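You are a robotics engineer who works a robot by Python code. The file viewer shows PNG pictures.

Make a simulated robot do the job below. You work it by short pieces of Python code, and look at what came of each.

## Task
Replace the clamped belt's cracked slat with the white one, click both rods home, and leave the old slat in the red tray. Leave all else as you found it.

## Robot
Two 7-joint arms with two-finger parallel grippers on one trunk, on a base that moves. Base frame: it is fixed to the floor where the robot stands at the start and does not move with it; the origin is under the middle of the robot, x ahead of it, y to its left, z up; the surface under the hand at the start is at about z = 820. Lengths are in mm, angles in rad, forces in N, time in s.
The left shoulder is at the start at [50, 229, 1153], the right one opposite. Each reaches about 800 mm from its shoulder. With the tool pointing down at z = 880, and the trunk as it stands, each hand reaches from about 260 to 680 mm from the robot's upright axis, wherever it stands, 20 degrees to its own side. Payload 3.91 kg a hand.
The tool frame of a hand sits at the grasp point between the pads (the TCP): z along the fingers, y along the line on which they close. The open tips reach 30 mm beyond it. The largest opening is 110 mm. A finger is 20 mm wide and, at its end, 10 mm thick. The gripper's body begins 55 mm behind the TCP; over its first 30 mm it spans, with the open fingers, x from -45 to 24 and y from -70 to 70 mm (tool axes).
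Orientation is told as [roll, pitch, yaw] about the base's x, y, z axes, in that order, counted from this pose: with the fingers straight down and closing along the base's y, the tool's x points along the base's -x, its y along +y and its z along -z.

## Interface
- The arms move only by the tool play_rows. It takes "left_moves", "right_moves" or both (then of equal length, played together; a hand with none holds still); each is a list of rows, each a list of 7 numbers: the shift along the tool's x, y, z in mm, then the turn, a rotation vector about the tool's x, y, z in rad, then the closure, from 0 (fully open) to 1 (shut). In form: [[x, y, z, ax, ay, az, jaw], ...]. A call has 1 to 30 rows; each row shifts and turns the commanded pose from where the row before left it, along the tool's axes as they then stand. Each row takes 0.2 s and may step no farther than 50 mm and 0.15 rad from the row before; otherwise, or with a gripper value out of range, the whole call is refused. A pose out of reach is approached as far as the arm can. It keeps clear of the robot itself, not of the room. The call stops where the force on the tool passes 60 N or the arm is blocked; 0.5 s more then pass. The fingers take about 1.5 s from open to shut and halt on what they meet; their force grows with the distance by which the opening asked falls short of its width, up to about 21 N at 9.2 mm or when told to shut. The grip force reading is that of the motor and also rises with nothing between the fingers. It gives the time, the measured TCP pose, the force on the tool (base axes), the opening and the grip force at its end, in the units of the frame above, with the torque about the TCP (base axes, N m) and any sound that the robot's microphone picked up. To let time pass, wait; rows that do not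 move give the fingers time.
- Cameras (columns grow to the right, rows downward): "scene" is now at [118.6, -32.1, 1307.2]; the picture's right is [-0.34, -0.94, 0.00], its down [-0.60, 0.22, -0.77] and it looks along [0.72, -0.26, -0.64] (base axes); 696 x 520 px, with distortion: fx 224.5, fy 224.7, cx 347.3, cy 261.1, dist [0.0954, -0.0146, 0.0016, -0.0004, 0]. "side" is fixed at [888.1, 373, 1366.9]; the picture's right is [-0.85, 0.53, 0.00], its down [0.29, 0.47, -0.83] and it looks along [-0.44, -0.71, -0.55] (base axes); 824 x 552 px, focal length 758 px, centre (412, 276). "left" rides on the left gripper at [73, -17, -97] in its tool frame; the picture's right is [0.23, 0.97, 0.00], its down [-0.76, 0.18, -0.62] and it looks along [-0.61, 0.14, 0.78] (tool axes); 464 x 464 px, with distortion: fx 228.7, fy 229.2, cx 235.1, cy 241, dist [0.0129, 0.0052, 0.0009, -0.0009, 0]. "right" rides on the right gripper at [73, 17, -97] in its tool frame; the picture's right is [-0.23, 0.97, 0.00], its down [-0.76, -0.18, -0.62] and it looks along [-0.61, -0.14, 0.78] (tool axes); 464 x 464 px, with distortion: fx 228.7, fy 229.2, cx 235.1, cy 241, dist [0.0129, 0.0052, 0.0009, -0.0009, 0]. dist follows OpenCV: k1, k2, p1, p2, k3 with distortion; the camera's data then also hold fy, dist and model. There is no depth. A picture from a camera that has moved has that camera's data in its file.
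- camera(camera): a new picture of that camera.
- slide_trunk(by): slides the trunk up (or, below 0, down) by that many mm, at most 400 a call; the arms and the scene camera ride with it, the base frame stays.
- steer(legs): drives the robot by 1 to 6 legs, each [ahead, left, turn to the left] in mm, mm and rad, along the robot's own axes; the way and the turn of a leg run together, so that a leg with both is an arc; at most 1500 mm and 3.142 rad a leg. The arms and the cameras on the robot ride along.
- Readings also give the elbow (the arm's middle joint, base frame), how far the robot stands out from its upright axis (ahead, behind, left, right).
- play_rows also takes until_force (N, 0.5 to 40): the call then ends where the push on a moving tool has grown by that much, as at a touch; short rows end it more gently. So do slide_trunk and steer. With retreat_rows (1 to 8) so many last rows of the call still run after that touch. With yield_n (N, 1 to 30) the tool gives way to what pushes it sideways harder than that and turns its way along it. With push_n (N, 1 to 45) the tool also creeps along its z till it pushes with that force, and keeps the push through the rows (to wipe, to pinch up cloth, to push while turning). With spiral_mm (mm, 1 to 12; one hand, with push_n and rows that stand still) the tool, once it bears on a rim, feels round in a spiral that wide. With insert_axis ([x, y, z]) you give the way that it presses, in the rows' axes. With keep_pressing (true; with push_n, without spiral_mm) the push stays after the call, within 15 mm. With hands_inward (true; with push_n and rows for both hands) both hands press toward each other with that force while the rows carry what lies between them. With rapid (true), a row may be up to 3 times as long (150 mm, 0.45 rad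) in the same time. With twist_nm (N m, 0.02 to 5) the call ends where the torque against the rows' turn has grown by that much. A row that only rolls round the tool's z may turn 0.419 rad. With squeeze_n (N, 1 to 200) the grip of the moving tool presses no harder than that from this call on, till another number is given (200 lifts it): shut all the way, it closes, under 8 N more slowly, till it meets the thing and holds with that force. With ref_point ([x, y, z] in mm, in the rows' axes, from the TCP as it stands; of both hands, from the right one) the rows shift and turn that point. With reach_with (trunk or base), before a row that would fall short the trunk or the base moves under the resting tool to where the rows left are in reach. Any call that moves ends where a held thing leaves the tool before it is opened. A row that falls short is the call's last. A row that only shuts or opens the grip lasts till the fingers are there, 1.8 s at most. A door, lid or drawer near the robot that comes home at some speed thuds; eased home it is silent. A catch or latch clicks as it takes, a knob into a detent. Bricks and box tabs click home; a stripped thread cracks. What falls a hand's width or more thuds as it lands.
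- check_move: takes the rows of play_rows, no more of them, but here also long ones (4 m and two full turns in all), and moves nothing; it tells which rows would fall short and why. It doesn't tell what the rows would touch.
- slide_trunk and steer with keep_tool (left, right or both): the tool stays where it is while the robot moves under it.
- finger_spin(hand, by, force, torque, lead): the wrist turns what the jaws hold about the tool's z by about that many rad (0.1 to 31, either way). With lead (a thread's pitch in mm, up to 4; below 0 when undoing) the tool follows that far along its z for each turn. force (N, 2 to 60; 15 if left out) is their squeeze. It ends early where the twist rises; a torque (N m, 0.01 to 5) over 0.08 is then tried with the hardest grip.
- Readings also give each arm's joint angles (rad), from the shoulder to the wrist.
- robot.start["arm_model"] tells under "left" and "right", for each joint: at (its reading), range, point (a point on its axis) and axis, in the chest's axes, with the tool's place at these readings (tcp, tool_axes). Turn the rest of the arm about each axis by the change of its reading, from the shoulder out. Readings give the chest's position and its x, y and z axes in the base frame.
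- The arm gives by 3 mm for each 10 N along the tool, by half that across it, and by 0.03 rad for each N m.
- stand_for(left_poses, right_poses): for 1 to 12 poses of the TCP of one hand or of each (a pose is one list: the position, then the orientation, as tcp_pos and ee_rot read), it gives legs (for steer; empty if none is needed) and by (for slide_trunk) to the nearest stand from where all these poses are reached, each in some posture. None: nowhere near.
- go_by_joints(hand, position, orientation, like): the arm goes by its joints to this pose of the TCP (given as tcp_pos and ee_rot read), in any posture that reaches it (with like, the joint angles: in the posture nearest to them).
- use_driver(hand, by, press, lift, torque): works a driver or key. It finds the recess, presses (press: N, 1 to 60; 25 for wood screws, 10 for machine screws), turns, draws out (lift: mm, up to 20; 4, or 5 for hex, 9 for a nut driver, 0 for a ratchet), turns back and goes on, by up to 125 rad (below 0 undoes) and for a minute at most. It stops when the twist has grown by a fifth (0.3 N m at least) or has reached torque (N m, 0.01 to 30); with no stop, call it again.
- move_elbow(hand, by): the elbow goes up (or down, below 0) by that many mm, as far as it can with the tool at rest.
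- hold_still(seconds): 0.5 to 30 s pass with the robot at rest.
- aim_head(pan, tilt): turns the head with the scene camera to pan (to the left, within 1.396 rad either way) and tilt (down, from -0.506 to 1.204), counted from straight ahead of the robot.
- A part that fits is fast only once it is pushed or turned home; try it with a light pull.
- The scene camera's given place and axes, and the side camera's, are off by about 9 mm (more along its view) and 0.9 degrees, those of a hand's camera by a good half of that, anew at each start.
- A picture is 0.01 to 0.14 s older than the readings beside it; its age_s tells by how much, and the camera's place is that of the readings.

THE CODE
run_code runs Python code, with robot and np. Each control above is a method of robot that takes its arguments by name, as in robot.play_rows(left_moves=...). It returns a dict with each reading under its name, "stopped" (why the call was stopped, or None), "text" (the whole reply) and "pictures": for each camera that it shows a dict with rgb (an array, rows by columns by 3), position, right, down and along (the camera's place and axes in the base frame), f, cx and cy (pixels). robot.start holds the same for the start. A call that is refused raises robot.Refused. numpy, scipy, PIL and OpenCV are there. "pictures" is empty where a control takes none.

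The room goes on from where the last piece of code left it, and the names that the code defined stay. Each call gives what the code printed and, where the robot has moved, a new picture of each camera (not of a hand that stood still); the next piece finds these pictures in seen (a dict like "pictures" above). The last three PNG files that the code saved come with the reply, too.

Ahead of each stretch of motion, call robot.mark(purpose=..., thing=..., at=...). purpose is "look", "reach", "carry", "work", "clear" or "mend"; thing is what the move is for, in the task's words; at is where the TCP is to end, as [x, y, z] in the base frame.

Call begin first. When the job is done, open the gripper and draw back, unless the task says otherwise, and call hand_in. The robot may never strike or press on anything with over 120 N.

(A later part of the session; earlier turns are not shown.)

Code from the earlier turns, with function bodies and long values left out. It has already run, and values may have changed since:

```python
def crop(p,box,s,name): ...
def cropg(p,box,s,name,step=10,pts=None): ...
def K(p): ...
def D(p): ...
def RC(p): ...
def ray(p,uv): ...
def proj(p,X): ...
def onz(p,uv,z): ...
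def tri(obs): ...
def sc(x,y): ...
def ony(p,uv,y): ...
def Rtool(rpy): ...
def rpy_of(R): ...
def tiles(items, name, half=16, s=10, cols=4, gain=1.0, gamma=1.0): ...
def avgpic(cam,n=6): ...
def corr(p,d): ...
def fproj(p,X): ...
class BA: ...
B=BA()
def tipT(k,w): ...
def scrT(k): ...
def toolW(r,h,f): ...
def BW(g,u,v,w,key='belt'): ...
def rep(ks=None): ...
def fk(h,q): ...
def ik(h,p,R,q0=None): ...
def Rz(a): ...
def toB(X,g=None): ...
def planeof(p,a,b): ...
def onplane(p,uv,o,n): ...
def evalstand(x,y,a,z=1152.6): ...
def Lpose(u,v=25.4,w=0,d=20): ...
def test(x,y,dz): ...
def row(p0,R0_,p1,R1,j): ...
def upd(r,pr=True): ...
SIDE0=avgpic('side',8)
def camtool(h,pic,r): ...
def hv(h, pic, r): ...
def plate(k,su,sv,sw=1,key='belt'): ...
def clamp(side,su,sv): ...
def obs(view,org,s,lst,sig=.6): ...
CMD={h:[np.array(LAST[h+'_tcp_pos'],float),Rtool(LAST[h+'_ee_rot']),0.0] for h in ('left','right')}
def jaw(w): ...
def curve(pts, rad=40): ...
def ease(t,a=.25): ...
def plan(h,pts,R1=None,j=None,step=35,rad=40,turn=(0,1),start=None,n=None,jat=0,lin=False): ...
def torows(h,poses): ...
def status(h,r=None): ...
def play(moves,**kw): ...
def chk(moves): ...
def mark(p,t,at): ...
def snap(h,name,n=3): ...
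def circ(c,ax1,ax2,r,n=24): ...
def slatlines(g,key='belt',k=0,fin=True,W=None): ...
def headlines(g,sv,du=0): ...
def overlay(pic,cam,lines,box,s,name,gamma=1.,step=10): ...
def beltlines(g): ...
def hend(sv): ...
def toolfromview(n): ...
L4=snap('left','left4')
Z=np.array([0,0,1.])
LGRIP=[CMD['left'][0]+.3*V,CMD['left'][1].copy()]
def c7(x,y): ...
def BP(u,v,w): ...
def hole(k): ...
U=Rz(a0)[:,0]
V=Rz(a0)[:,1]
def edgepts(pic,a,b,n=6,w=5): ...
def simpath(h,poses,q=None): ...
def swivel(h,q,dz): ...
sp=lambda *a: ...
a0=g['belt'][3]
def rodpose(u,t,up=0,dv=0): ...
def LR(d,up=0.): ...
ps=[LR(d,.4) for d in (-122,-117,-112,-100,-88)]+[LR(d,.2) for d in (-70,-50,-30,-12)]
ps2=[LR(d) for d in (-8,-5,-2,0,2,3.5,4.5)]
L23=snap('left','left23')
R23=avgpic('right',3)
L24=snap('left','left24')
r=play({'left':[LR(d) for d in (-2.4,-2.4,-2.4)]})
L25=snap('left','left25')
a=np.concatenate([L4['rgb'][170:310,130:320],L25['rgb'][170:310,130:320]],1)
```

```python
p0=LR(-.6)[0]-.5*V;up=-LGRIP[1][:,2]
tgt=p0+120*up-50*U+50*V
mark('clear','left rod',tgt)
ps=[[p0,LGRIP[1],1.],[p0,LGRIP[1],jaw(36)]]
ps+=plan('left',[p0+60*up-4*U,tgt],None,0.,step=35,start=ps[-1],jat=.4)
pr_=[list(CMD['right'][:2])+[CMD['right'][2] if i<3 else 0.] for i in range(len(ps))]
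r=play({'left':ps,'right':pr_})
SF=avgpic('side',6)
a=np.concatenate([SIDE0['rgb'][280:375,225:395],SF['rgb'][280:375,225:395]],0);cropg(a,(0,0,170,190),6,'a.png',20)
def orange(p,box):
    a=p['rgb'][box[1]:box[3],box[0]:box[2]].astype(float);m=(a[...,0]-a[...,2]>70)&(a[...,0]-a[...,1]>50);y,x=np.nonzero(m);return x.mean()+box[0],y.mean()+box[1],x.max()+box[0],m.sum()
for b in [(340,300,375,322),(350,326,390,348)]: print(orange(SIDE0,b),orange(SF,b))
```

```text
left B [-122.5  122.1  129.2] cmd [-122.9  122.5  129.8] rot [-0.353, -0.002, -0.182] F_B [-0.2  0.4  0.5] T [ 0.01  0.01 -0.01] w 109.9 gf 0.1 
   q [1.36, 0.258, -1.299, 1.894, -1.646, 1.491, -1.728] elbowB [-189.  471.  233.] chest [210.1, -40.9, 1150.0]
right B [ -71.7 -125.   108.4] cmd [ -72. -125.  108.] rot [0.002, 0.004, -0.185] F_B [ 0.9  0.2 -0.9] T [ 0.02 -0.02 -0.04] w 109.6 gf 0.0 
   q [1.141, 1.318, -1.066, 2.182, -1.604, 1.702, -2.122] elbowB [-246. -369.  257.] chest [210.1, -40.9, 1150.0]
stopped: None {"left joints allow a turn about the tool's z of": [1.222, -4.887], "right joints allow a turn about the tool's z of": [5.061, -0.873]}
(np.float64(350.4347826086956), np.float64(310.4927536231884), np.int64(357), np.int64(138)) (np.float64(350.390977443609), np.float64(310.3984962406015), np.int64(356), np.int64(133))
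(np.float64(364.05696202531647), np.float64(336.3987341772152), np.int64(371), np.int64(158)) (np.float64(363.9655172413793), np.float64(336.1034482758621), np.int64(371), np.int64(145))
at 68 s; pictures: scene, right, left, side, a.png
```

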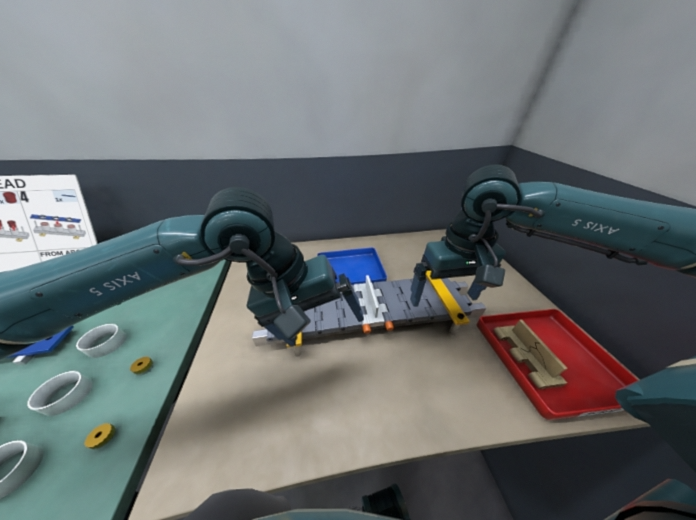

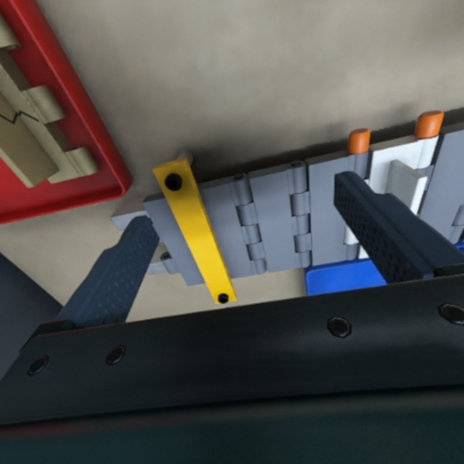

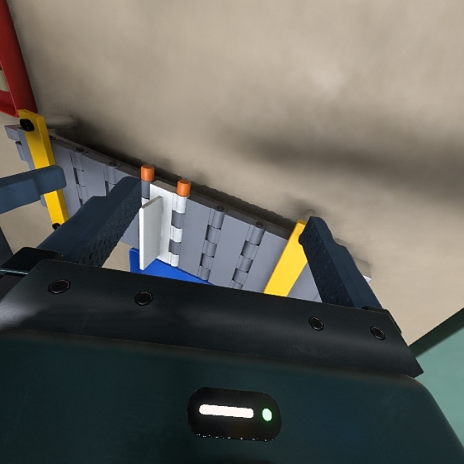

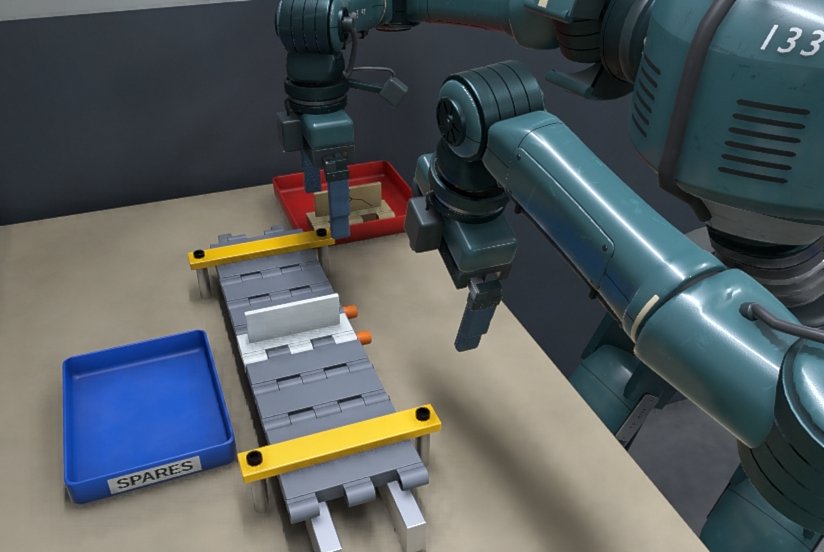

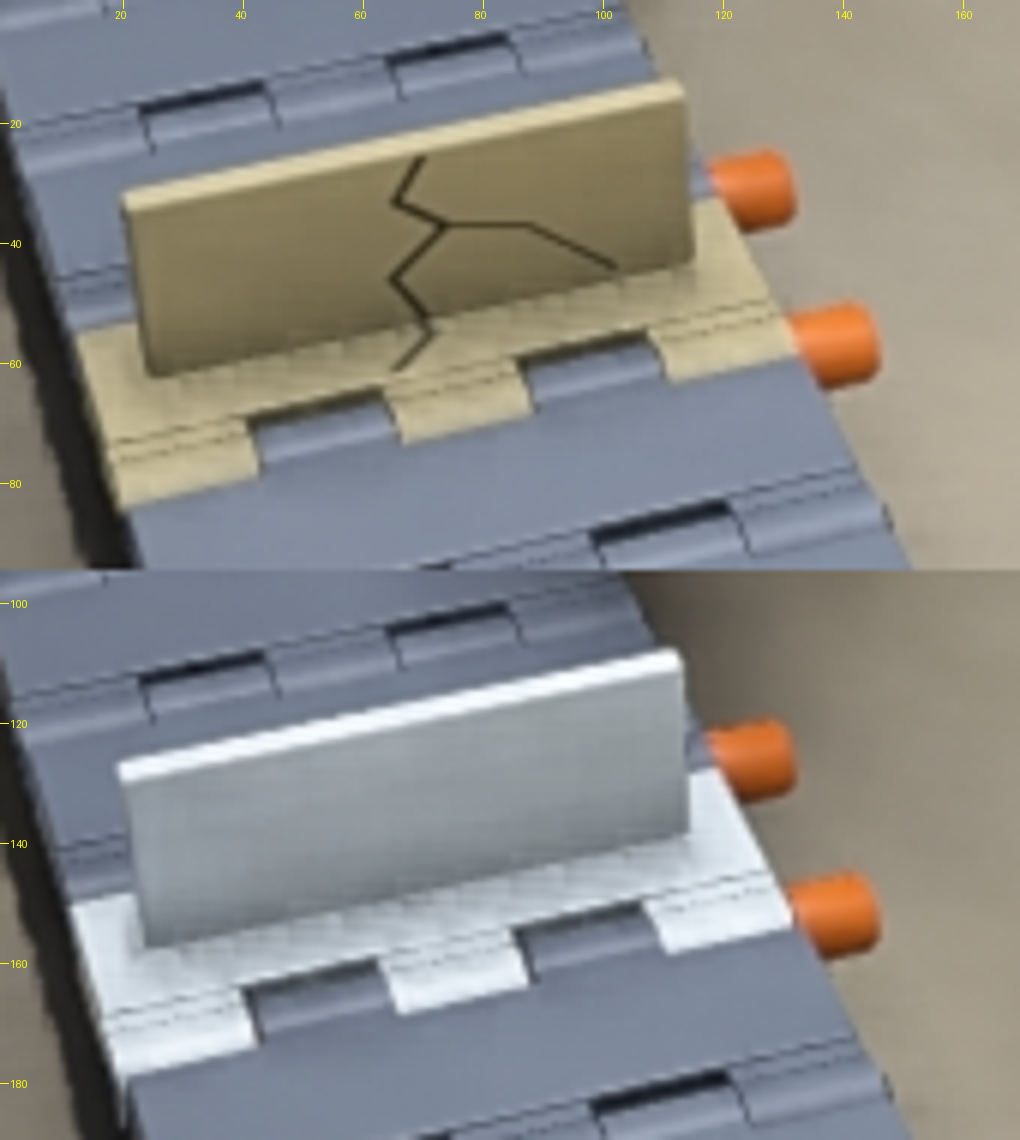

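Request:
hand_in()

```text
Handed in.
```

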